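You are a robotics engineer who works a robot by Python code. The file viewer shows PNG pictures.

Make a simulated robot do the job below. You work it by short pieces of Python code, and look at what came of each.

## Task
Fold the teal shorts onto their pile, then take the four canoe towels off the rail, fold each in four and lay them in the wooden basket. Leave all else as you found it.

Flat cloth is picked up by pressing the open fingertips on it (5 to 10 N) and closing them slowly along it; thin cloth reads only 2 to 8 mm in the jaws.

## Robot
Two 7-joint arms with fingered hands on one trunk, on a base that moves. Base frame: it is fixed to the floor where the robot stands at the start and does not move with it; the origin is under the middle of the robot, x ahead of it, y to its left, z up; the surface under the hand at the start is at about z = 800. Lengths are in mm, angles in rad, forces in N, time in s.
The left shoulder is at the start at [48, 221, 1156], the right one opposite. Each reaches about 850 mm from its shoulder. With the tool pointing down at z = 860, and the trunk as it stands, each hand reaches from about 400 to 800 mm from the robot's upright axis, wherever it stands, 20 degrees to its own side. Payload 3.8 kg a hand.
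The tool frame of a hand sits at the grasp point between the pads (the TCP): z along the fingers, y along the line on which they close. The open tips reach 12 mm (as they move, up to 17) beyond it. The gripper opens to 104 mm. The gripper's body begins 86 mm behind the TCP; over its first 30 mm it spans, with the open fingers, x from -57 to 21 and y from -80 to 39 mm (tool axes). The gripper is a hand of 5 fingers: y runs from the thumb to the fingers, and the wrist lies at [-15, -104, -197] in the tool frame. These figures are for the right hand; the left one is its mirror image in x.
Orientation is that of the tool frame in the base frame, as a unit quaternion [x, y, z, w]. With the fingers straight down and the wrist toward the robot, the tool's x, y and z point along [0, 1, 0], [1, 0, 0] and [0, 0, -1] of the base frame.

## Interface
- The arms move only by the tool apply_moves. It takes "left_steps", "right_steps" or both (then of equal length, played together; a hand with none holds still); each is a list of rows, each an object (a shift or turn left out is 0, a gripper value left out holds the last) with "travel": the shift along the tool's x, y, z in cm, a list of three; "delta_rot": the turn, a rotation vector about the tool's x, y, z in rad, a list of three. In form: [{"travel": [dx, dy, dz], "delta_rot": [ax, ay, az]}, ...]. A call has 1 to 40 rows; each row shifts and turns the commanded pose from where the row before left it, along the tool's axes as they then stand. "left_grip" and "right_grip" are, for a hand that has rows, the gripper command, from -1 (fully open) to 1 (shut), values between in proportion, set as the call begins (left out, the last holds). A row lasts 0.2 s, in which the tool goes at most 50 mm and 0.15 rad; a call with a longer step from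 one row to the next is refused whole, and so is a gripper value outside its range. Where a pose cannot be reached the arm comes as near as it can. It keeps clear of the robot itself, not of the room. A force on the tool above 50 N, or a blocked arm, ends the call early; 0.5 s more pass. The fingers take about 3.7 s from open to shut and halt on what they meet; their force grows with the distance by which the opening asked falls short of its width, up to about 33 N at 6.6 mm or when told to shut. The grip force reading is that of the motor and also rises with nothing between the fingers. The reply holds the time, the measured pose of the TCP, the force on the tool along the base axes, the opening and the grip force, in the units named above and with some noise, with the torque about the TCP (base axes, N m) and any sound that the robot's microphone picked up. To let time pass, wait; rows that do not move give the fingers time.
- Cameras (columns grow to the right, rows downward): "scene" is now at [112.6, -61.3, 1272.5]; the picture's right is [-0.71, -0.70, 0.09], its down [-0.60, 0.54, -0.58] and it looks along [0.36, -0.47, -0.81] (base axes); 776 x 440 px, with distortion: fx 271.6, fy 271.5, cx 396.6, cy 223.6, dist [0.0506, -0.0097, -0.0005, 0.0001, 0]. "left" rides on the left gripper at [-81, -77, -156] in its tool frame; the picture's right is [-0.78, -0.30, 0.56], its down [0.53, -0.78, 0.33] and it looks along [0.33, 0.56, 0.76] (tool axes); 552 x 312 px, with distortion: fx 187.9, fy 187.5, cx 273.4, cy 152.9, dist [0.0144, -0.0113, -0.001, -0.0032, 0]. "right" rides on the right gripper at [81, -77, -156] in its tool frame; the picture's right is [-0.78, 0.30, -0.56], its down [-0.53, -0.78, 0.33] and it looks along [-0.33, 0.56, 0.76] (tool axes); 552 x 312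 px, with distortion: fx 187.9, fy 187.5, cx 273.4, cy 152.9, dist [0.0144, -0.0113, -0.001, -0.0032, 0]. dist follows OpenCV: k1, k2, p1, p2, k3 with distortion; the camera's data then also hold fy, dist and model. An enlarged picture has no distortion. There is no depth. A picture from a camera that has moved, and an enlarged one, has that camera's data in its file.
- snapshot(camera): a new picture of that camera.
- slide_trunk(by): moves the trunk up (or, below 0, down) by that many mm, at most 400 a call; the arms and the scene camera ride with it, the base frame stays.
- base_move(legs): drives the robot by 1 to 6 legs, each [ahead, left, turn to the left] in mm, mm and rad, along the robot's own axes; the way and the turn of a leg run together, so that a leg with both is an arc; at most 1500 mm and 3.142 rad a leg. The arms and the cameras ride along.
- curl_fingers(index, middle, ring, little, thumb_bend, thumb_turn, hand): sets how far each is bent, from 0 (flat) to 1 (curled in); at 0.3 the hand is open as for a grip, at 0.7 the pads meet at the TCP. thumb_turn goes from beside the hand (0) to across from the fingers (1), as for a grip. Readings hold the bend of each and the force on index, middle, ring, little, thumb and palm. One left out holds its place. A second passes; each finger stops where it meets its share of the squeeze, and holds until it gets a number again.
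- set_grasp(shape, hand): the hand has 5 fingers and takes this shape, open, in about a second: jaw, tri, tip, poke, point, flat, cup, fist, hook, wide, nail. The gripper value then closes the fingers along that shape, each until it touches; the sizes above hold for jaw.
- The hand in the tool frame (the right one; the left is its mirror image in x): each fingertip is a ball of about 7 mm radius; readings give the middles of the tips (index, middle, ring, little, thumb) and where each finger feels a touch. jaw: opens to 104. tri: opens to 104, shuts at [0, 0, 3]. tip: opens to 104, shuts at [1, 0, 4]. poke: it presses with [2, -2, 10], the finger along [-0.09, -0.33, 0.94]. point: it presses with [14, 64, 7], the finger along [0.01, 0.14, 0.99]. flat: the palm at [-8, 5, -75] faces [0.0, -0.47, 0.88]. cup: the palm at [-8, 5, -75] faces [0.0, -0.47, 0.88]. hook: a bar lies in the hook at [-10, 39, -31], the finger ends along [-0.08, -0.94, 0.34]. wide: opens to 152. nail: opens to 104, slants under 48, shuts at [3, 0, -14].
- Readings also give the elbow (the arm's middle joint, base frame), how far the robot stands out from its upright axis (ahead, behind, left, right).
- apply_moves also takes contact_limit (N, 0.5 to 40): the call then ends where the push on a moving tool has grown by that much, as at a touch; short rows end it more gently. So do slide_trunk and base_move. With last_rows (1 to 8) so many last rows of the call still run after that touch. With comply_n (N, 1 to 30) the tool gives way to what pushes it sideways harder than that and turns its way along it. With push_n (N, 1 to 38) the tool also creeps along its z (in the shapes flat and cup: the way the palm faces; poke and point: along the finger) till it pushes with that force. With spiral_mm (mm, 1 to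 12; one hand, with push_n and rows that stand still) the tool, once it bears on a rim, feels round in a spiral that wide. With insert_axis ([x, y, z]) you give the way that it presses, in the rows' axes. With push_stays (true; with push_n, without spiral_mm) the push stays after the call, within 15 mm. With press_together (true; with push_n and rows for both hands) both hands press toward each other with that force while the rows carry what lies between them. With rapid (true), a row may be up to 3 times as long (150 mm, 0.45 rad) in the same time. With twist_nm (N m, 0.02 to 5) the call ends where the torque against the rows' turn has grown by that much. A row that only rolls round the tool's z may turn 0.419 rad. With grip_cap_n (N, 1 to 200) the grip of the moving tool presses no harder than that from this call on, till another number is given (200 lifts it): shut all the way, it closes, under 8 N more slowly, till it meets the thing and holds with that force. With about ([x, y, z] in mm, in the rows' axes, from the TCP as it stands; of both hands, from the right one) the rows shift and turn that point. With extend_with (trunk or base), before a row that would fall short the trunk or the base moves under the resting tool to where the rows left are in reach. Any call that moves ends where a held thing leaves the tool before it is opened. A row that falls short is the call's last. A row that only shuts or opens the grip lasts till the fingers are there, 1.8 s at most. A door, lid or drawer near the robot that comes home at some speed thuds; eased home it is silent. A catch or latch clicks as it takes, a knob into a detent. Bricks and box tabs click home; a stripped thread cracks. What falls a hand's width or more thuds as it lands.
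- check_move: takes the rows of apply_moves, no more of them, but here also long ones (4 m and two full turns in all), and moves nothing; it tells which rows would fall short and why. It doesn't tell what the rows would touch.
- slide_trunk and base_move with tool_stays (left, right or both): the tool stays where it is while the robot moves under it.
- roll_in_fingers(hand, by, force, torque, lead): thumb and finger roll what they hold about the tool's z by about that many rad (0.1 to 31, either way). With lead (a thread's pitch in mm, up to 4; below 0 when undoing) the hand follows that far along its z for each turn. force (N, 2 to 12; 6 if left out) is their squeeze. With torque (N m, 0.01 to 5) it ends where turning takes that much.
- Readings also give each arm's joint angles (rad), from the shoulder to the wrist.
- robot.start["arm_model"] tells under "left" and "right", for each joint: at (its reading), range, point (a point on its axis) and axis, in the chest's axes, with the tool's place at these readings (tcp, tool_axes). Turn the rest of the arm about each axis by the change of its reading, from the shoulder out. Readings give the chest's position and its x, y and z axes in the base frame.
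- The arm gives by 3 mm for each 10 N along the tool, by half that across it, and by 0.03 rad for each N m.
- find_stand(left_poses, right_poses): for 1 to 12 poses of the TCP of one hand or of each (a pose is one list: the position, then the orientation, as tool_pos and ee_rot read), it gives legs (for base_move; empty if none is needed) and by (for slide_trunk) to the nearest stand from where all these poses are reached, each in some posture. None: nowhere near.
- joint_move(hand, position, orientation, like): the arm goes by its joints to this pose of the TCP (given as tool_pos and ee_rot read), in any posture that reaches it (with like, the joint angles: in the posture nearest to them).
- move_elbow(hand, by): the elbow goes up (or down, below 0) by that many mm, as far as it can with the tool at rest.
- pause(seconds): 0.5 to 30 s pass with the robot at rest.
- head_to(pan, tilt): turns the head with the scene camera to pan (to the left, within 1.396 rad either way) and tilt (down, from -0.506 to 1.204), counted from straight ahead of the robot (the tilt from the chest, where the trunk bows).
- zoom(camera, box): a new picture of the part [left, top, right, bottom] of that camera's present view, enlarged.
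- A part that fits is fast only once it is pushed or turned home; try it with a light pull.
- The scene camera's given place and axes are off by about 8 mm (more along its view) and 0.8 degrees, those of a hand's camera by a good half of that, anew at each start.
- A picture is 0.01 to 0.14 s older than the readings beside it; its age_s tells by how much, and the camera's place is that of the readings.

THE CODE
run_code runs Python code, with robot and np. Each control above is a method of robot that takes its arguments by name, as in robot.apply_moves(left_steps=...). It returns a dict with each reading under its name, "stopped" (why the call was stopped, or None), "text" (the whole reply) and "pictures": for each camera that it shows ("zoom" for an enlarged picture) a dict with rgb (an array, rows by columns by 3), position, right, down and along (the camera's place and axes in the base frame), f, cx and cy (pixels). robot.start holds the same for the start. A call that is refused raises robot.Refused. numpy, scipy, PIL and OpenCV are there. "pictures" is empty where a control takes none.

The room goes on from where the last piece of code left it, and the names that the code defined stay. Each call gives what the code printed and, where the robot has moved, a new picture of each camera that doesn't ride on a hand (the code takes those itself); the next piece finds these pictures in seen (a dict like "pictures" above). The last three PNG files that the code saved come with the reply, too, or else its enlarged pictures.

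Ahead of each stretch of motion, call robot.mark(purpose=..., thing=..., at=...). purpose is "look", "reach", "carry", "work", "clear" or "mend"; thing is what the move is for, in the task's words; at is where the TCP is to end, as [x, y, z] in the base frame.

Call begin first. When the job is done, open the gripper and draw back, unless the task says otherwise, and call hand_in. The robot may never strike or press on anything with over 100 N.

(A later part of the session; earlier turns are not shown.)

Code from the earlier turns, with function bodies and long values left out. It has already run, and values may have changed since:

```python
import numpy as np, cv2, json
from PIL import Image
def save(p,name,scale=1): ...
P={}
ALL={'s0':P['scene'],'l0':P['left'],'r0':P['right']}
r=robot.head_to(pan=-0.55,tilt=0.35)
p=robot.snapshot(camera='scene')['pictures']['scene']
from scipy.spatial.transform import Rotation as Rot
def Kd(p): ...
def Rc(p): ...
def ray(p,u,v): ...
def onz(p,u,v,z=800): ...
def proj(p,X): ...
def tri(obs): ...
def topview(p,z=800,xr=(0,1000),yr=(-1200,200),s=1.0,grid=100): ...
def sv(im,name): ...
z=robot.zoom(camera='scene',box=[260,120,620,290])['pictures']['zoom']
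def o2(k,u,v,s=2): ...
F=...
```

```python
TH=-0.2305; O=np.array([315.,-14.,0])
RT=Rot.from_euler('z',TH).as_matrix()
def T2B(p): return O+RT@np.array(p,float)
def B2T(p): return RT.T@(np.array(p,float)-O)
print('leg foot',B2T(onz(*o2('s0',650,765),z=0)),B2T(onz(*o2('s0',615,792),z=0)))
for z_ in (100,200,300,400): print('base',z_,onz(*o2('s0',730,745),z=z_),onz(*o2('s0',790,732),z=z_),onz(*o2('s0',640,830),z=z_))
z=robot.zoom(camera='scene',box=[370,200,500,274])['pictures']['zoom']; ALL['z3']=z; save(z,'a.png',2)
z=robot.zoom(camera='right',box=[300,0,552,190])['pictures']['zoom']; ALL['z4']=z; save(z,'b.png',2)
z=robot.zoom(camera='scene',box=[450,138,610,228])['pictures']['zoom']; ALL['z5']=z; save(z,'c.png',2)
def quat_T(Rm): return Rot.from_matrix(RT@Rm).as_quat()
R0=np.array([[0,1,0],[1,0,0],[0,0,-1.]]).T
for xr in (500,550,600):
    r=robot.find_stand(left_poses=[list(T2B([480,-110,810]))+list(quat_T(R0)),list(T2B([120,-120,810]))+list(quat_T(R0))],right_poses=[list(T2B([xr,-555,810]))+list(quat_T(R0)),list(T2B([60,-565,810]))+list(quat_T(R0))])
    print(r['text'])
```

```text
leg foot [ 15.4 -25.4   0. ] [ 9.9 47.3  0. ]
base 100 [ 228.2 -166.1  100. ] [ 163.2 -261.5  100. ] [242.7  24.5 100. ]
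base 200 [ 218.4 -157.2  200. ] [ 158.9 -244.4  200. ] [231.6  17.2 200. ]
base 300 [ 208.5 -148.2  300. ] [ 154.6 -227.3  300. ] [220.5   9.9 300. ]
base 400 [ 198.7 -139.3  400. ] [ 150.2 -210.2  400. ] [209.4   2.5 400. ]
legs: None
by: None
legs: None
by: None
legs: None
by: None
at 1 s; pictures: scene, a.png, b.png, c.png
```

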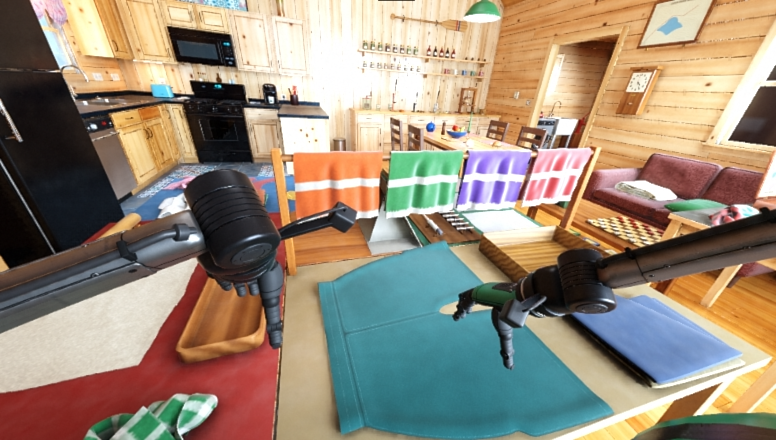

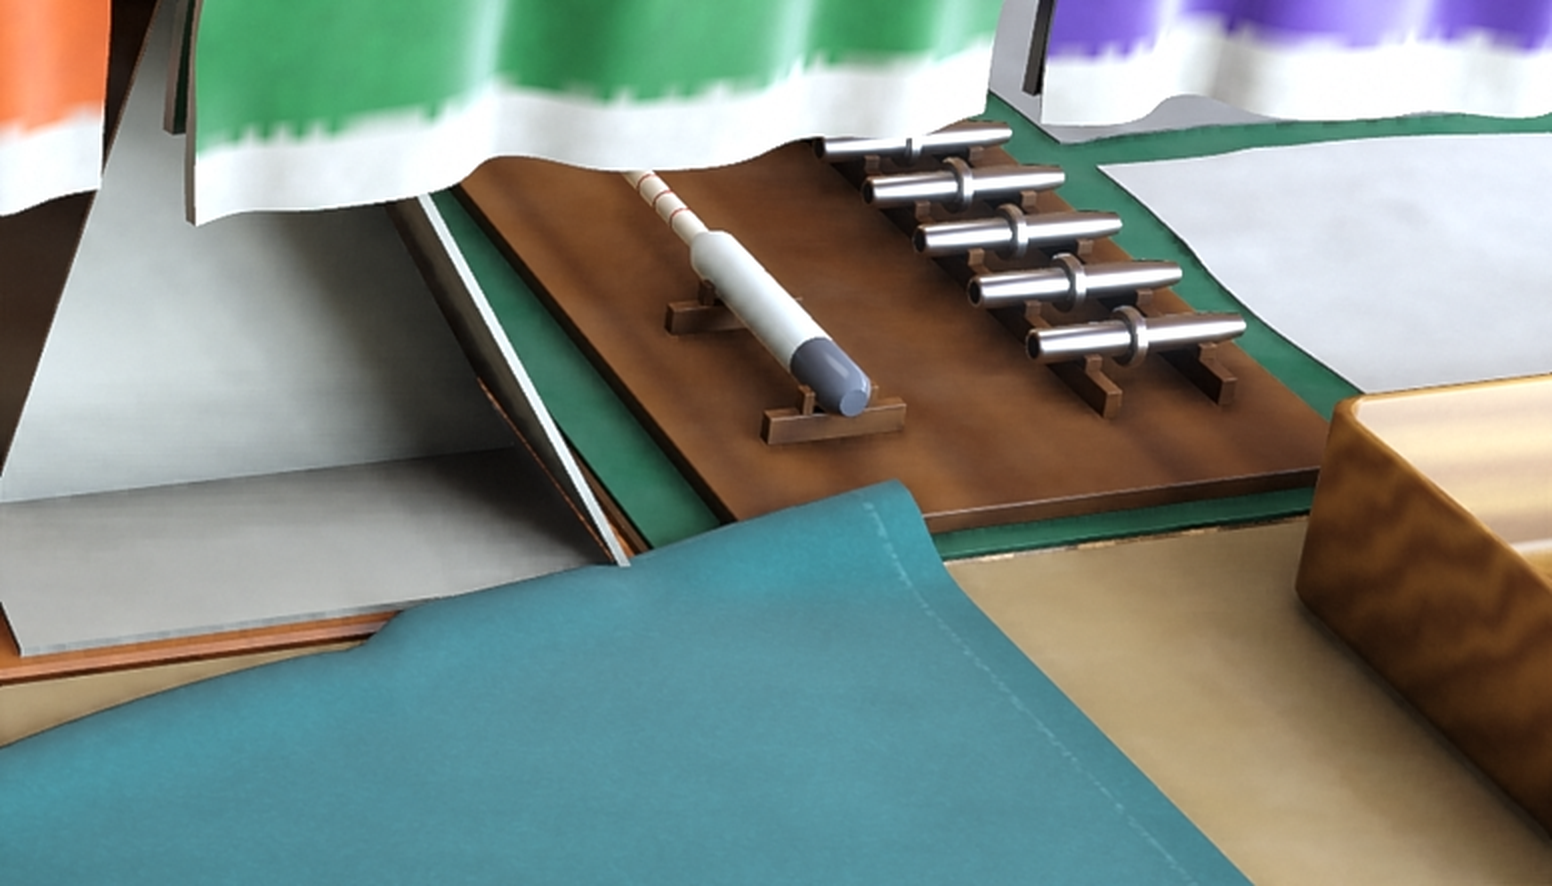

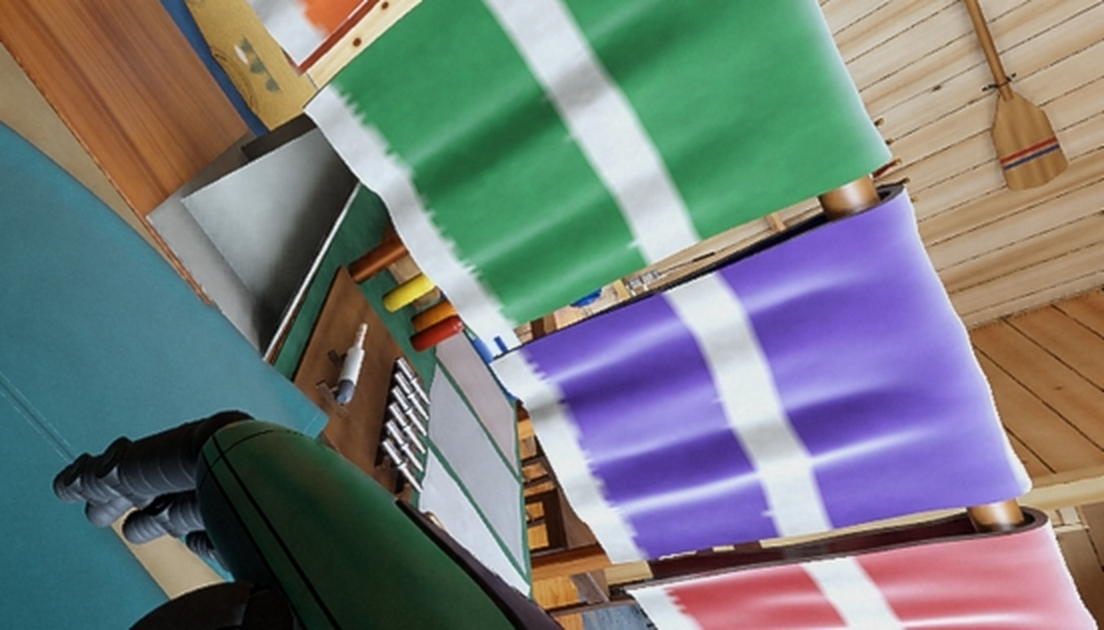

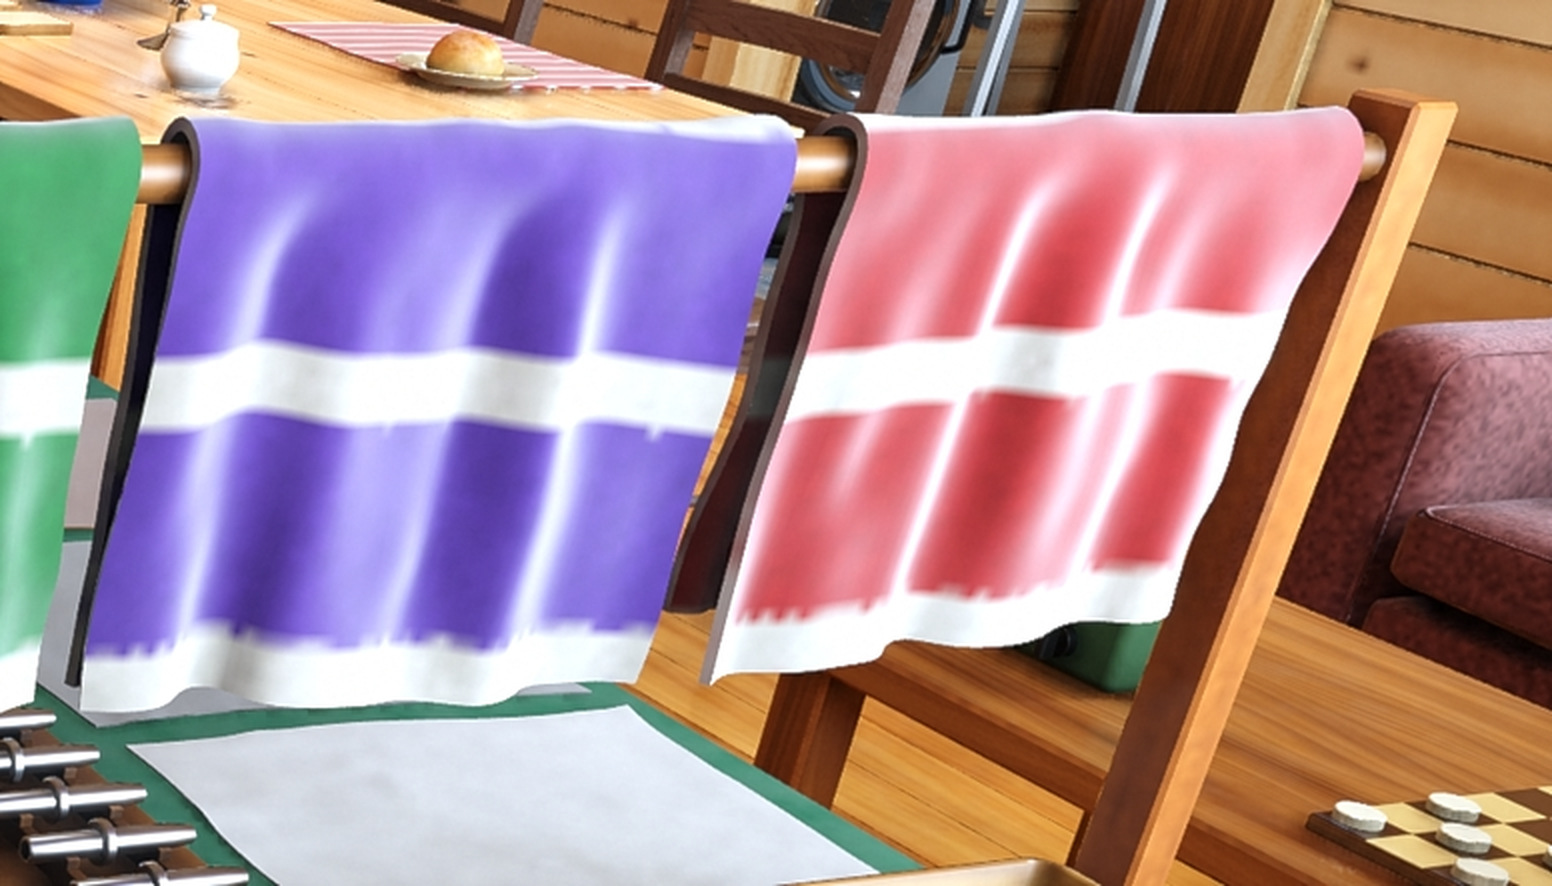

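```python
AM=robot.start['arm_model']
def fk_chest(side,q):
    m=AM[side]; R=np.eye(3); t=np.zeros(3); pts=[];axs=[]
    for i in range(7):
        a=np.array(m['axis'][i]);a=a/np.linalg.norm(a);p=np.array(m['point'][i])
        pts.append(R@p+t);axs.append(R@a)
        Ri=Rot.from_rotvec(a*(q[i]-m['at'][i])).as_matrix()
        t=R@(p-Ri@p)+t; R=R@Ri
    return R@np.array(m['tcp'])+t, R@np.array(m['tool_axes']).T, np.array(pts),np.array(axs)
def chest(r): return np.array(r['chest position']),np.array(r['chest axes']).T
def fk(side,q,ch):
    p,R,pts,axs=fk_chest(side,q); c,Rc_=ch
    return c+Rc_@p,Rc_@R,c+pts@Rc_.T,axs@Rc_.T
for s in ('left','right'):
    p,R,pts,axs=fk(s,robot.start[s+'_joint angles'],chest(robot.start)); print(p,robot.start[s+'_tool_pos']); print(pts)
    p,R,pts,axs=fk_chest(s,np.zeros(7)); print('zero',p,'\n',R.round(2),'\n',pts,'\n',axs.round(2))
def fs(L=None,R_=None):
    kw={}
    if L: kw['left_poses']=[list(map(float,T2B(p)))+list(map(float,quat_T(Rm))) for p,Rm in L]
    if R_: kw['right_poses']=[list(map(float,T2B(p)))+list(map(float,quat_T(Rm))) for p,Rm in R_]
    r=robot.find_stand(**kw); return r['legs'],r['by']
for x in (400,450,500,550,600):
    print(x,fs(L=[([x,-110,810],R0)]),fs(R_=[([x,-555,810],R0)]))
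for x in (120,60,20):
    print(x,fs(L=[([x,-110,810],R0)]),fs(R_=[([x,-555,810],R0)]))
```

```text
[ 488.4  -81.4 1018. ] [489.1, -80.4, 1017.5]
[[  47.5  151.7 1156.4]
 [  47.5  220.7 1156.4]
 [ 133.1  238.9 1151.3]
 [ 339.1  253.1 1145.3]
 [ 374.   152.2 1167.3]
 [ 385.2  -65.3 1215.8]
 [ 418.1  -65.5 1171.6]]
zero [   4.5  206.  -840.3] 
 [[-0.   0.8 -0.6]
 [ 1.  -0.  -0. ]
 [-0.  -0.6 -0.8]] 
 [[  39.7  152.2    0.2]
 [  39.7  221.2    0.2]
 [  39.8  221.2  -87.4]
 [  69.3  221.2 -291.9]
 [  39.8  221.1 -396.8]
 [  39.9  221.  -619.9]
 [  39.8  221.  -674.9]] 
 [[ 0. -1.  0.]
 [ 1.  0.  0.]
 [-0.  0.  1.]
 [ 0. -1.  0.]
 [-0.  0.  1.]
 [ 0. -1.  0.]
 [-0.  0.  1.]]
[ 354.3 -404.7  921.6] [354.0, -404.2, 920.4]
[[  47.5 -152.5 1156.4]
 [  47.5 -221.5 1156.5]
 [  32.9 -281.  1219. ]
 [  22.  -435.7 1355.5]
 [ 104.2 -447.9 1285. ]
 [ 250.8 -420.3 1119.2]
 [ 283.7 -420.2 1075.2]]
zero [   4.9 -206.1 -840.1] 
 [[ 0.   0.8 -0.6]
 [ 1.  -0.   0. ]
 [-0.  -0.6 -0.8]] 
 [[  39.7 -152.     0.2]
 [  39.7 -221.     0.3]
 [  39.7 -221.   -87.2]
 [  69.4 -221.1 -291.7]
 [  40.  -221.  -396.7]
 [  40.  -221.  -619.7]
 [  40.1 -221.1 -674.7]] 
 [[ 0. -1.  0.]
 [-1.  0. -0.]
 [ 0. -0. -1.]
 [-0. -1.  0.]
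 [ 0. -0. -1.]
 [-0. -1.  0.]
 [ 0. -0. -1.]]
400 ([[0.0, -75.0, 0.0], [0.0, 0.0, -0.262]], -200.0) ([[0.0, -75.0, 0.0]], -200.0)
450 ([[75.0, -300.0, 0.0]], -100.0) ([[0.0, -150.0, 0.0]], -200.0)
500 ([[0.0, -150.0, 0.0], [0.0, 0.0, -0.524]], -200.0) ([[0.0, -225.0, 0.0]], -200.0)
550 ([[75.0, -300.0, 0.0], [0.0, 0.0, -0.524]], -100.0) ([[75.0, -300.0, 0.0]], -100.0)
600 ([[75.0, -300.0, 0.0], [0.0, 0.0, -0.524]], -100.0) ([[75.0, -300.0, 0.0]], -100.0)
120 ([], 0.0) ([], 0.0)
60 ([], 0.0) ([], 0.0)
20 ([], 0.0) ([], 0.0)
at 1 s; pictures: scene
```

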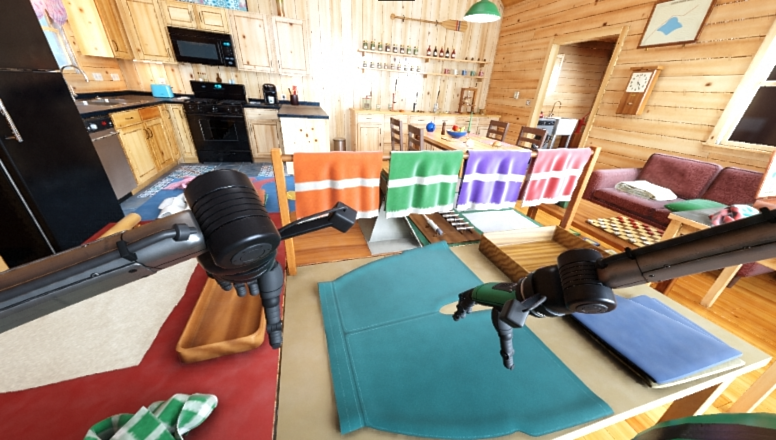

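```python
S={'r':robot.start}
def upd(r):
    if 'left_tool_pos' in r: S['r']=r
    return r
def baseT(r=None):
    r=r or S['r']; x,y,h=r['robot x, y, heading']; p=B2T([x,y,0]); return np.array([p[0],p[1],h-TH])
def leg_to(xT,yT,hT=0.):
    x,y,h=S['r']['robot x, y, heading']; g=T2B([xT,yT,0]); th=TH+hT-h
    d=Rot.from_euler('z',-h).apply([g[0]-x,g[1]-y,0])[:2]
    V=np.eye(2) if abs(th)<1e-6 else np.array([[np.sin(th)/th,-(1-np.cos(th))/th],[(1-np.cos(th))/th,np.sin(th)/th]])
    a=np.linalg.solve(V,d); return [float(a[0]),float(a[1]),float(th)]
def poseT(side,r=None):
    r=r or S['r']; return B2T(r[side+'_tool_pos']),RT.T@Rot.from_quat(r[side+'_ee_rot']).as_matrix()
def st(r=None,sides=('left','right')):
    r=r or S['r']
    print('t',r['time'],'stopped:',r['stopped'],'| base',baseT(r).round(3).tolist(),'chest',B2T(r['chest position']),'bow %.3f'%np.arcsin(-r['chest axes'][0][2]),'travel',r['trunk travel left (down, up)'],'out',r['stands out'])
    for s in sides:
        p,Rm=poseT(s,r)
        print(' ',s,p,'y',Rm[:,1].round(2).tolist(),'z',Rm[:,2].round(2).tolist(),'F',RT.T@np.array(r[s+'_wrist_force']),'open',r[s+'_opening'],'gf',r[s+'_gripper_force'],'ff',r[s+'_finger forces'])
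        print('     q',r[s+'_joint angles'],'elbow',B2T(r[s+'_elbow']))
    known=set(robot.start.keys())
    for k in r:
        if k not in known: print('  ',k,':',r[k])
def toT(p):
    q=dict(p); q['position']=B2T(p['position'])
    for k in ('right','down','along'): q[k]=RT.T@np.array(p[k])
    q['T']=True; return q
for k in ALL: ALL[k]=toT(ALL[k])
def snap(c,name=None):
    p=toT(robot.snapshot(camera=c)['pictures'][c]); p['cam']=c; p['r']=S['r']
    if name: ALL[name]=p
    return p
def zoom(c,box,name=None):
    p=toT(robot.zoom(camera=c,box=[int(b) for b in box])['pictures']['zoom']); p['cam']=c; p['r']=S['r']
    if name: ALL[name]=p
    return p
def mark(purpose,thing,pT): robot.mark(purpose=purpose,thing=thing,at=[float(v) for v in T2B(pT)])
mark('reach','teal shorts',[189,-420,1017])
l=leg_to(-300,-340); print(l)
r=upd(robot.base_move(legs=[l])); st()
r=upd(robot.head_to(pan=0.0,tilt=0.85))
p=snap('scene','s2'); save(p,'a.png',2)
sv(topview(p,xr=(-300,700),yr=(-1200,200)),'b.png')
snap('left','l2');snap('right','r2')
sv(np.vstack([cv2.resize(ALL[k]['rgb'],None,fx=2,fy=2,interpolation=cv2.INTER_CUBIC) for k in ('l2','r2')]),'c.png')
```

```text
[-23.35102718045391, -281.1532510043899, -0.2295]
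t 3.8 stopped: None | base [-300.809, -338.99, -0.002] chest [-292.9 -340.5 1161.3] bow 0.131 travel [-234.0, 223.0] out [570.0, 350.0, 310.0, 500.0]
  left [ 188.1 -422.4 1017.3] y [1.0, -0.0, -0.01] z [-0.01, -0.0, -1.0] F [0.  0.  0.1] open 103.7 gf 0.1 ff [0.0, 0.0, 0.0, 0.0, 0.1, 0.0]
     q [1.641, 0.209, -1.347, 1.735, 0.901, -1.71, 1.398] elbow [  38.6  -89.6 1144.9]
  right [  51.9 -746.   921.1] y [1.0, -0.0, -0.01] z [-0.01, 0.0, -1.0] F [ 0.1 -0.1  0.3] open 103.7 gf 0.1 ff [0.1, 0.0, 0.0, 0.0, 0.1, 0.1]
     q [0.358, 2.395, -0.817, 2.382, 1.131, -0.148, 0.983] elbow [-279.7 -777.6 1355.1]
at 5 s; pictures: scene, a.png, b.png, c.png
```

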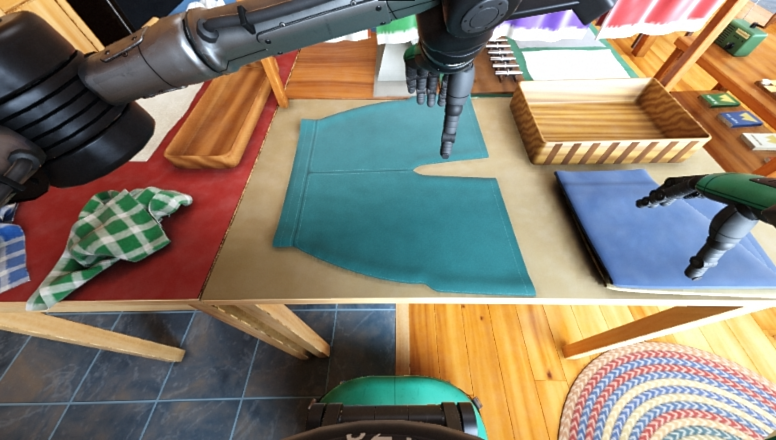

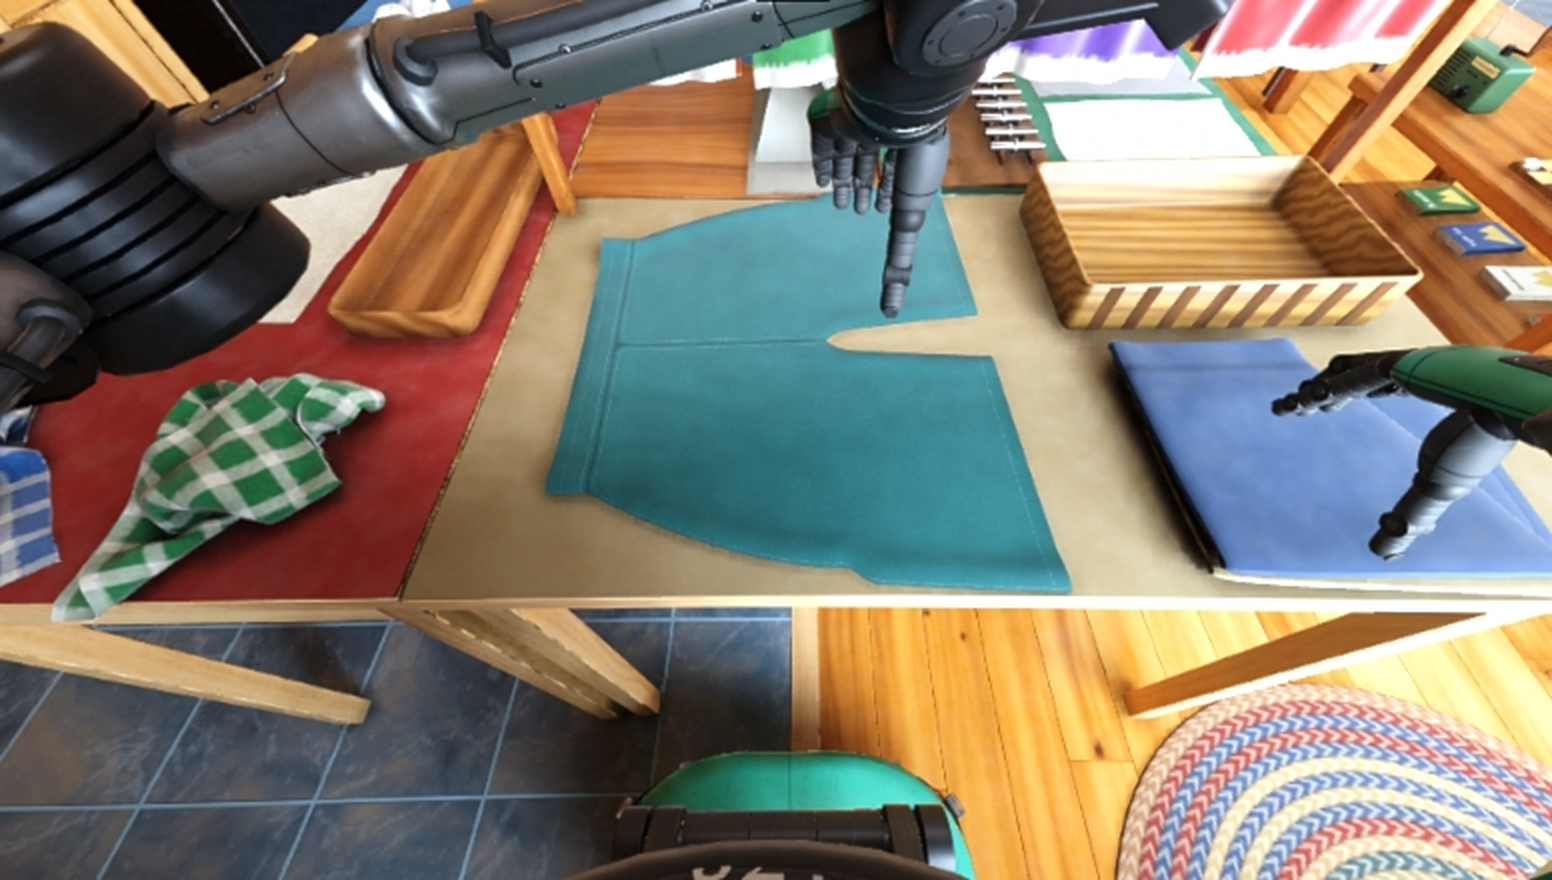

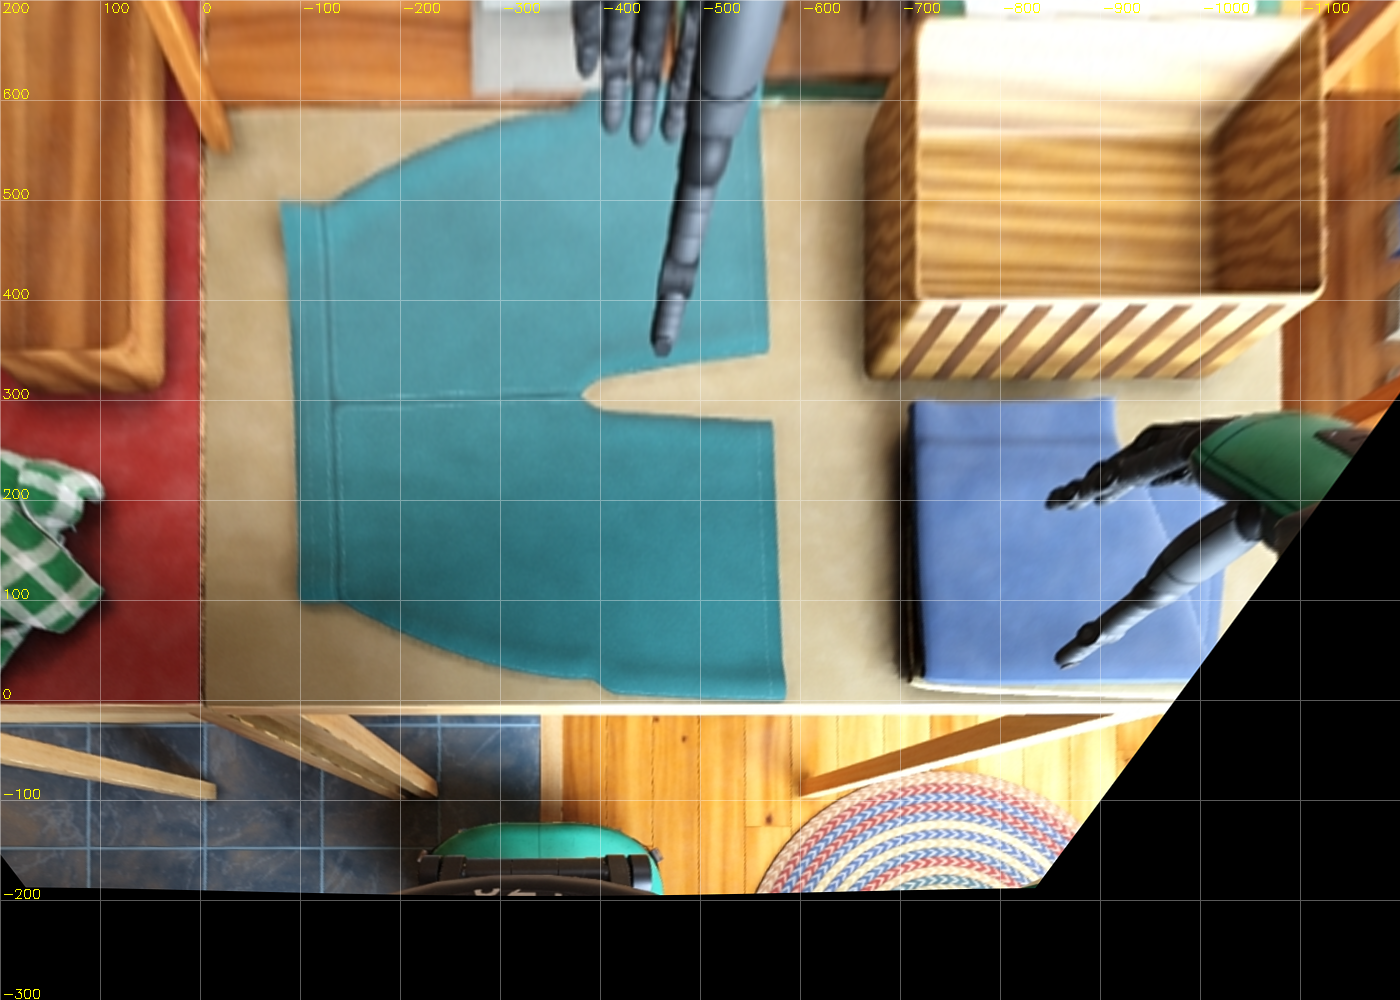

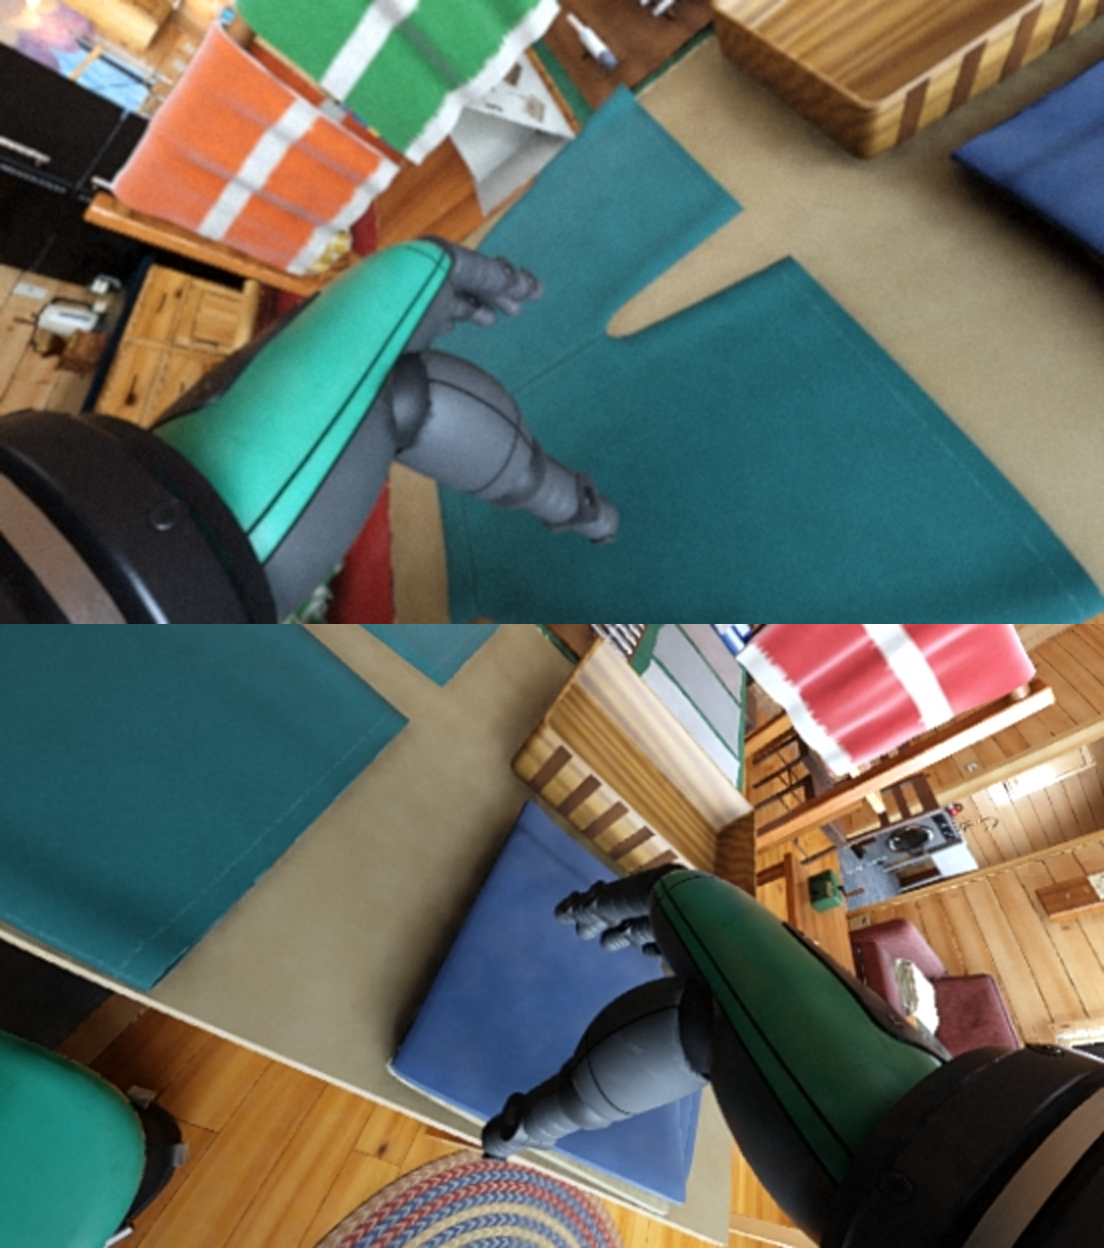

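```python
z=zoom('scene',[280,355,510,440]); save(z,'a.png',2)
z=zoom('scene',[255,80,560,310],'z6'); 
sv(topview(z,z=802,xr=(-40,680),yr=(-640,-40),s=1.6,grid=50),'b.png')
z=zoom('scene',[490,60,776,310],'z7'); save(z,'c.png',2)
print(ALL['s2']['position'])
```

```text
[-162.7 -342.8 1269.1]
at 5 s; pictures: a.png, b.png, c.png
```

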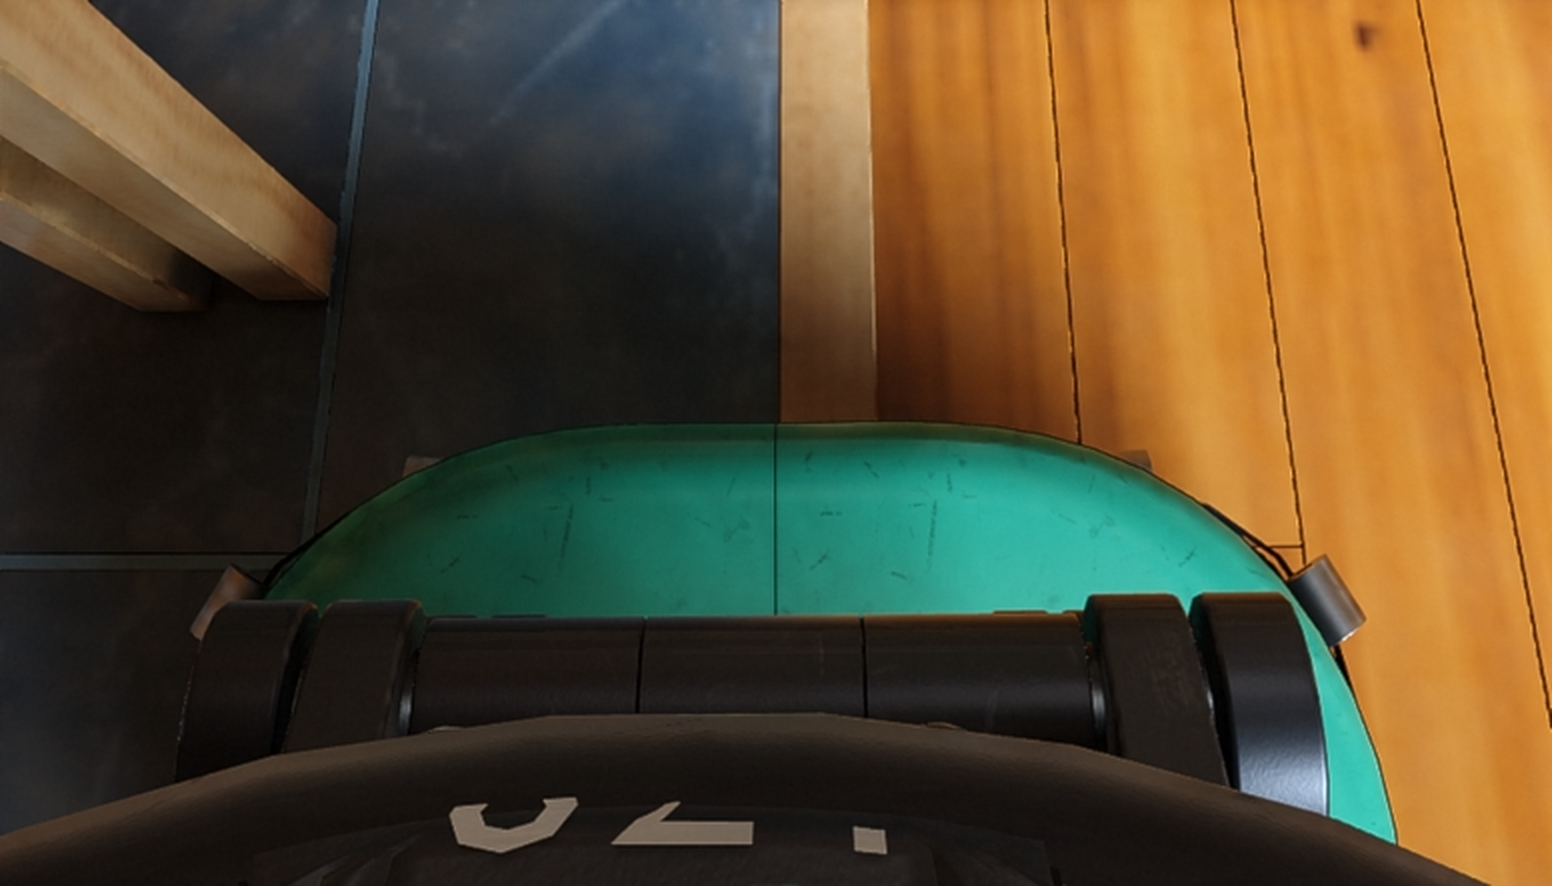

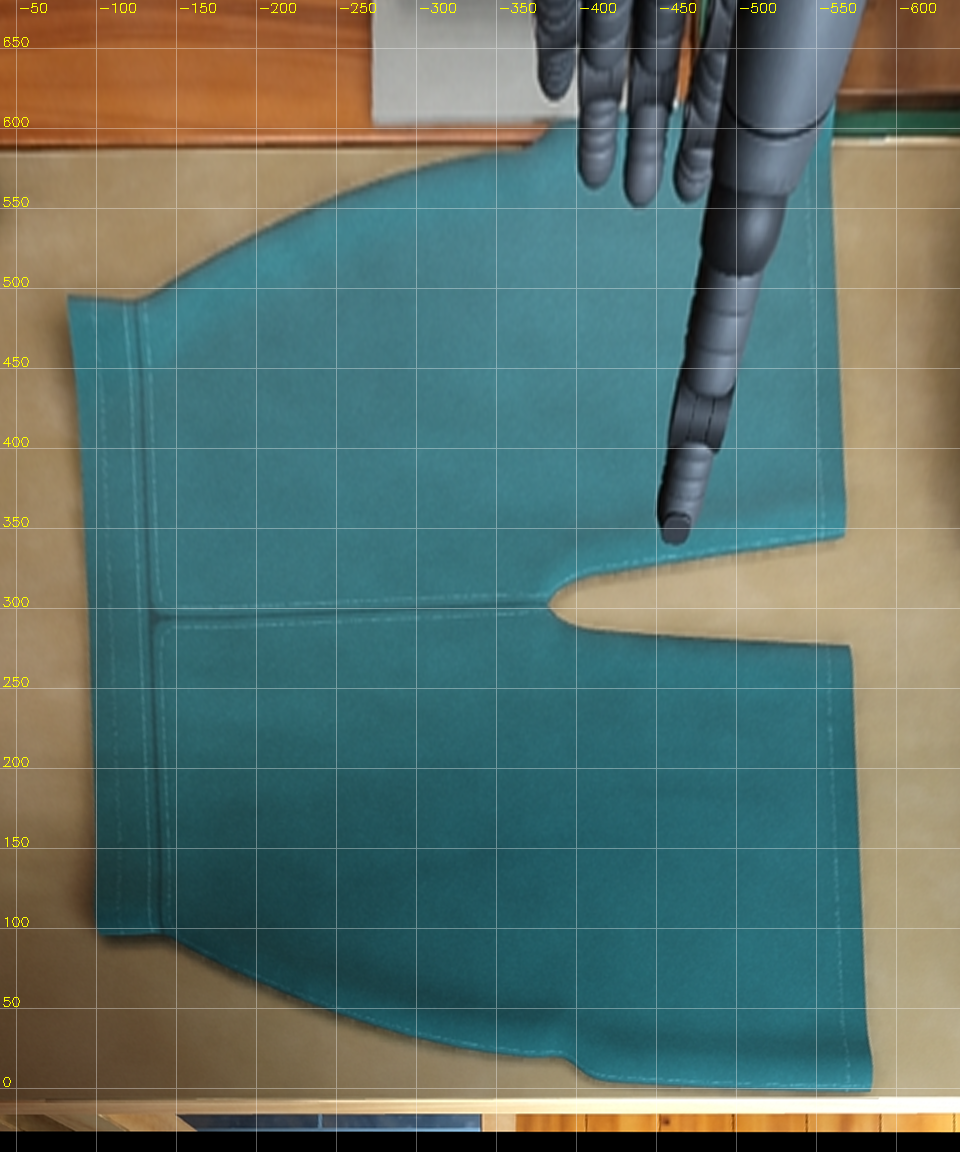

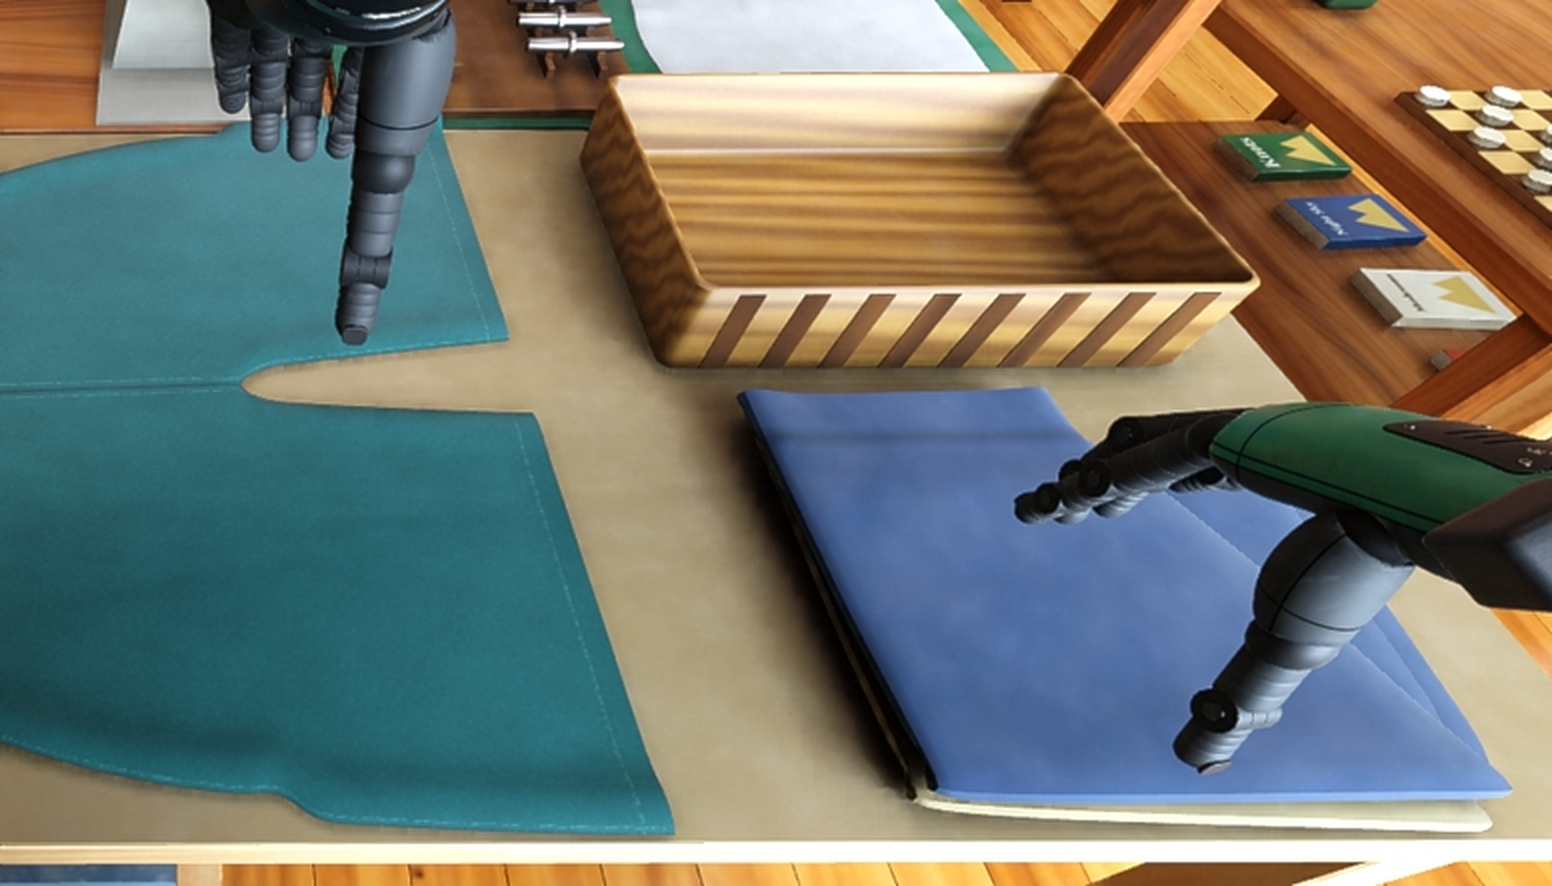

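```python
from scipy.optimize import least_squares
from scipy.spatial.transform import Slerp
from scipy.interpolate import PchipInterpolator
def Rz(a): return Rot.from_euler('z',a,degrees=True).as_matrix()
def Ry(a): return Rot.from_euler('y',a,degrees=True).as_matrix()
def Rx(a): return Rot.from_euler('x',a,degrees=True).as_matrix()
def ori(yaw=0,pitch=0,roll=0):
    # pitch>0: fingers point forward (away from the robot); roll>0: fingers point to the left; about T axes, after yaw
    return Rx(roll)@Ry(-pitch)@Rz(yaw)@R0
def chestT(r=None):
    r=r or S['r']; c,Rm=chest(r); return B2T(c),RT.T@Rm
def chest_at(x,y,h=0,dz=0,bow=0.131,fw=8):
    return np.array([x,y,0])+Rz(np.degrees(h))@np.array([fw,0,1161.3+dz]),Rz(np.degrees(h))@Ry(np.degrees(bow))
LIM=np.array(AM['left']['range'])
def ik(side,p,Rm,ch,q0,wq=0.02):
    def f(q):
        pp,RR,_,_=fk(side,q,ch)
        return np.r_[(pp-p)/10,Rot.from_matrix(RR@Rm.T).as_rotvec()*30,wq*(q-q0)]
    s=least_squares(f,np.clip(q0,LIM[:,0]+.06,LIM[:,1]-.06),bounds=(LIM[:,0]+.05,LIM[:,1]-.05),max_nfev=60)
    pp,RR,pts,_=fk(side,s.x,ch)
    return s.x,np.linalg.norm(pp-p)+200*np.linalg.norm(Rot.from_matrix(RR@Rm.T).as_rotvec()),pts
QN=np.array([0.3,0.7,-0.5,1.8,0.6,-0.7,0.3])
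np.set_printoptions(precision=2)
for dz in (0,100):
  for s,p in (('left',[135,-122,850]),('right',[35,-555,850])):
    for q0 in (QN,np.array([0.0,1.1,-0.5,2.1,1.0,-0.5,0.3]),np.array(S['r'][s+'_joint angles'])):
        q,e,pts=ik(s,np.array(p),ori(),chest_at(-300,-340,0,dz),q0); print(dz,s,q,round(e,1),'elbow',pts[3].round(0))
def rows_from(side,poses,start=None):
    p0,Ra=start if start is not None else poseT(side); rows=[]
    for p,Rm in poses:
        p=np.array(p,float)
        rows.append({'travel':[float(v) for v in Ra.T@(p-p0)/10],'delta_rot':[float(v) for v in Rot.from_matrix(Ra.T@Rm).as_rotvec()]})
        p0,Ra=p,Rm
    return rows
def paths(W,v=40,w=0.12,ease=True,n=None):
    # W: {side:[(p,R),...]} same number of waypoints; flowing path through them, played together
    sides=list(W); full={s:[poseT(s)]+[(np.array(p,float),Rm) for p,Rm in W[s]] for s in sides}
    m=len(full[sides[0]]); dur=[]
    for i in range(m-1):
        d=1e-3
        for s in sides:
            a,b=full[s][i],full[s][i+1]
            d=max(d,np.linalg.norm(b[0]-a[0])/v,np.linalg.norm(Rot.from_matrix(a[1].T@b[1]).as_rotvec())/w)
        dur.append(d)
    t=np.r_[0,np.cumsum(dur)]
    N=n or max(1,int(np.ceil(t[-1]+(1.0 if ease else 0))))
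    while True:
        wts=np.ones(N)
        if ease and N>2: wts[0]=wts[-1]=0.5
        tt=np.minimum(np.cumsum(wts)/wts.sum()*t[-1],t[-1]); out={}
        for s in sides:
            Pp=np.array([a[0] for a in full[s]])
            f=PchipInterpolator(t,Pp,axis=0) if m>2 else (lambda x,Pp=Pp:Pp[0]+np.outer(x/t[-1],Pp[1]-Pp[0]))
            Rs=Slerp(t,Rot.from_matrix(np.array([a[1] for a in full[s]])))(tt).as_matrix()
            out[s]=rows_from(s,list(zip(f(tt),Rs)))
        if all(np.linalg.norm(r_['travel'])<4.9 and np.linalg.norm(r_['delta_rot'])<0.147 for s in sides for r_ in out[s]): return out
        N+=1
def G(op): return float(np.clip(1-2*op/104.,-1,1))
def chk(W,**k):
    o=paths(W,**k); r=robot.check_move(**{s+'_steps':o[s] for s in o}); print(len(list(o.values())[0]),'rows:',r['text']); return r
def go(W,grip=None,v=40,w=0.12,ease=True,n=None,show=True,**kw):
    o=paths(W,v=v,w=w,ease=ease,n=n)
    a={s+'_steps':o[s] for s in o}
    if grip is not None:
        for s in o:
            g=grip[s] if isinstance(grip,dict) else grip
            if g is not None: a[s+'_grip']=g
    r=upd(robot.apply_moves(**a,**kw))
    if show: st(sides=list(o))
    return r
chk({'left':[([135,-122,850],ori())],'right':[([45,-650,915],ori()),([35,-555,850],ori())]})
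```

```text
0 left [ 0.22  0.92 -0.35  2.32  0.48 -1.39  0.79] 0.0 elbow [-208.  108.  975.]
0 left [ 0.34  1.07 -0.5   2.32  0.53 -1.32  0.91] 0.0 elbow [-195.  130. 1011.]
0 left [ 1.26  1.31 -1.49  2.32  0.63 -1.12  1.24] 0.0 elbow [-157.  155. 1113.]
0 right [ 1.51  1.41 -1.87  2.46  0.58 -1.08  1.34] 55.4 elbow [-180. -844. 1133.]
0 right [ 1.51  1.41 -1.87  2.46  0.58 -1.08  1.33] 55.4 elbow [-180. -844. 1133.]
0 right [ 1.51  1.41 -1.87  2.46  0.58 -1.08  1.33] 55.4 elbow [-180. -844. 1133.]
100 left [ 0.13  0.89 -0.5   2.14  0.29 -1.13  0.84] 0.0 elbow [-226.   99. 1061.]
100 left [ 0.11  0.86 -0.47  2.14  0.28 -1.14  0.8 ] 0.0 elbow [-231.   93. 1054.]
100 left [ 1.2   1.19 -1.72  2.14  0.35 -0.96  1.42] 0.0 elbow [-135.  141. 1187.]
100 right [-0.11  1.19 -0.56  2.41  0.09 -1.08  1.21] 0.0 elbow [-258. -827. 1132.]
100 right [-0.3   1.02 -0.35  2.41  0.09 -1.09  1.02] 0.0 elbow [-294. -805. 1099.]
100 right [ 0.27  1.32 -0.97  2.41  0.09 -1.07  1.39] 0.0 elbow [-223. -838. 1163.]
Traceback (most recent call last):
  File "code9", line 72, in <module>
    chk({'left':[([135,-122,850],ori())],'right':[([45,-650,915],ori()),([35,-555,850],ori())]})
    ~~~^^^^^^^^^^^^^^^^^^^^^^^^^^^^^^^^^^^^^^^^^^^^^^^^^^^^^^^^^^^^^^^^^^^^^^^^^^^^^^^^^^^^^^^^^
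  File "code9", line 61, in chk
    o=paths(W,**k); r=robot.check_move(**{s+'_steps':o[s] for s in o}); print(len(list(o.values())[0]),'rows:',r['text']); return r
  File "code9", line 55, in paths
    Rs=Slerp(t,Rot.from_matrix(np.array([a[1] for a in full[s]])))(tt).as_matrix()
       ~~~~~^^^^^^^^^^^^^^^^^^^^^^^^^^^^^^^^^^^^^^^^^^^^^^^^^^^^^^
ValueError: Expected number of rotations to be equal to number of timestamps given, got 3 rotations and 2 timestamps.
at 5 s; pictures: none, as the robot has not moved
```

```python
def jm(side,p,Rm,like=None):
    kw={} if like is None else {'like':[float(v) for v in like]}
    r=upd(robot.joint_move(hand=side,position=[float(v) for v in T2B(p)],orientation=[float(v) for v in quat_T(Rm)],**kw)); st(sides=[side]); return r
mark('reach','teal shorts',[40,-560,900])
r=upd(robot.slide_trunk(by=120)); st()
q,e,pts=ik('right',np.array([45,-565,905]),ori(),chestT(),np.array([0,1.0,-0.5,2.35,0.1,-1.05,1.0])); print(q,e,pts[3])
chk({'left':[([135,-125,845],ori())],'right':[([38,-555,845],ori())]})
```

```text
t 7.2 stopped: None | base [-300.815, -339.402, -0.002] chest [-322.4  -342.82 1283.5 ] bow 0.029 travel [-354.0, 103.0] out [570.0, 350.0, 310.0, 540.0]
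  left [ 188.54 -424.35 1135.8 ] y [1.0, -0.01, -0.01] z [-0.01, -0.0, -1.0] F [ 0.14 -0.17 -0.2 ] open 103.7 gf 0.0 ff [0.1, 0.1, 0.0, 0.0, 0.1, 0.0]
     q [1.203, 0.061, -1.012, 1.632, 0.501, -1.848, 1.082] elbow [  -5.74 -128.72 1184.  ]
  right [  52.6  -748.07 1039.2 ] y [1.0, -0.0, -0.01] z [-0.01, 0.01, -1.0] F [0.  0.  0.2] open 103.7 gf 0.0 ff [0.0, 0.1, 0.0, 0.1, 0.0, 0.0]
     q [0.333, 2.192, -0.782, 2.297, 1.264, -0.335, 0.78] elbow [-309.28 -813.27 1434.9 ]
[-0.12  1.14 -0.47  2.38  0.28 -1.13  1.05] 9.286772701431796e-05 [-277.42 -823.18 1145.13]
12 rows: every row is in reach
left fingertips at the last pose, as now bent (base frame): [[472.0, -185.0, 844.0], [476.0, -169.0, 843.0], [481.0, -152.0, 847.0], [482.0, -137.0, 866.0], [359.0, -153.0, 845.0]]
right fingertips at the last pose, as now bent (base frame): [[283.0, -569.0, 843.0], [280.0, -586.0, 842.0], [276.0, -603.0, 846.0], [271.0, -617.0, 865.0], [168.0, -549.0, 844.0]]
at 7 s; pictures: scene
```

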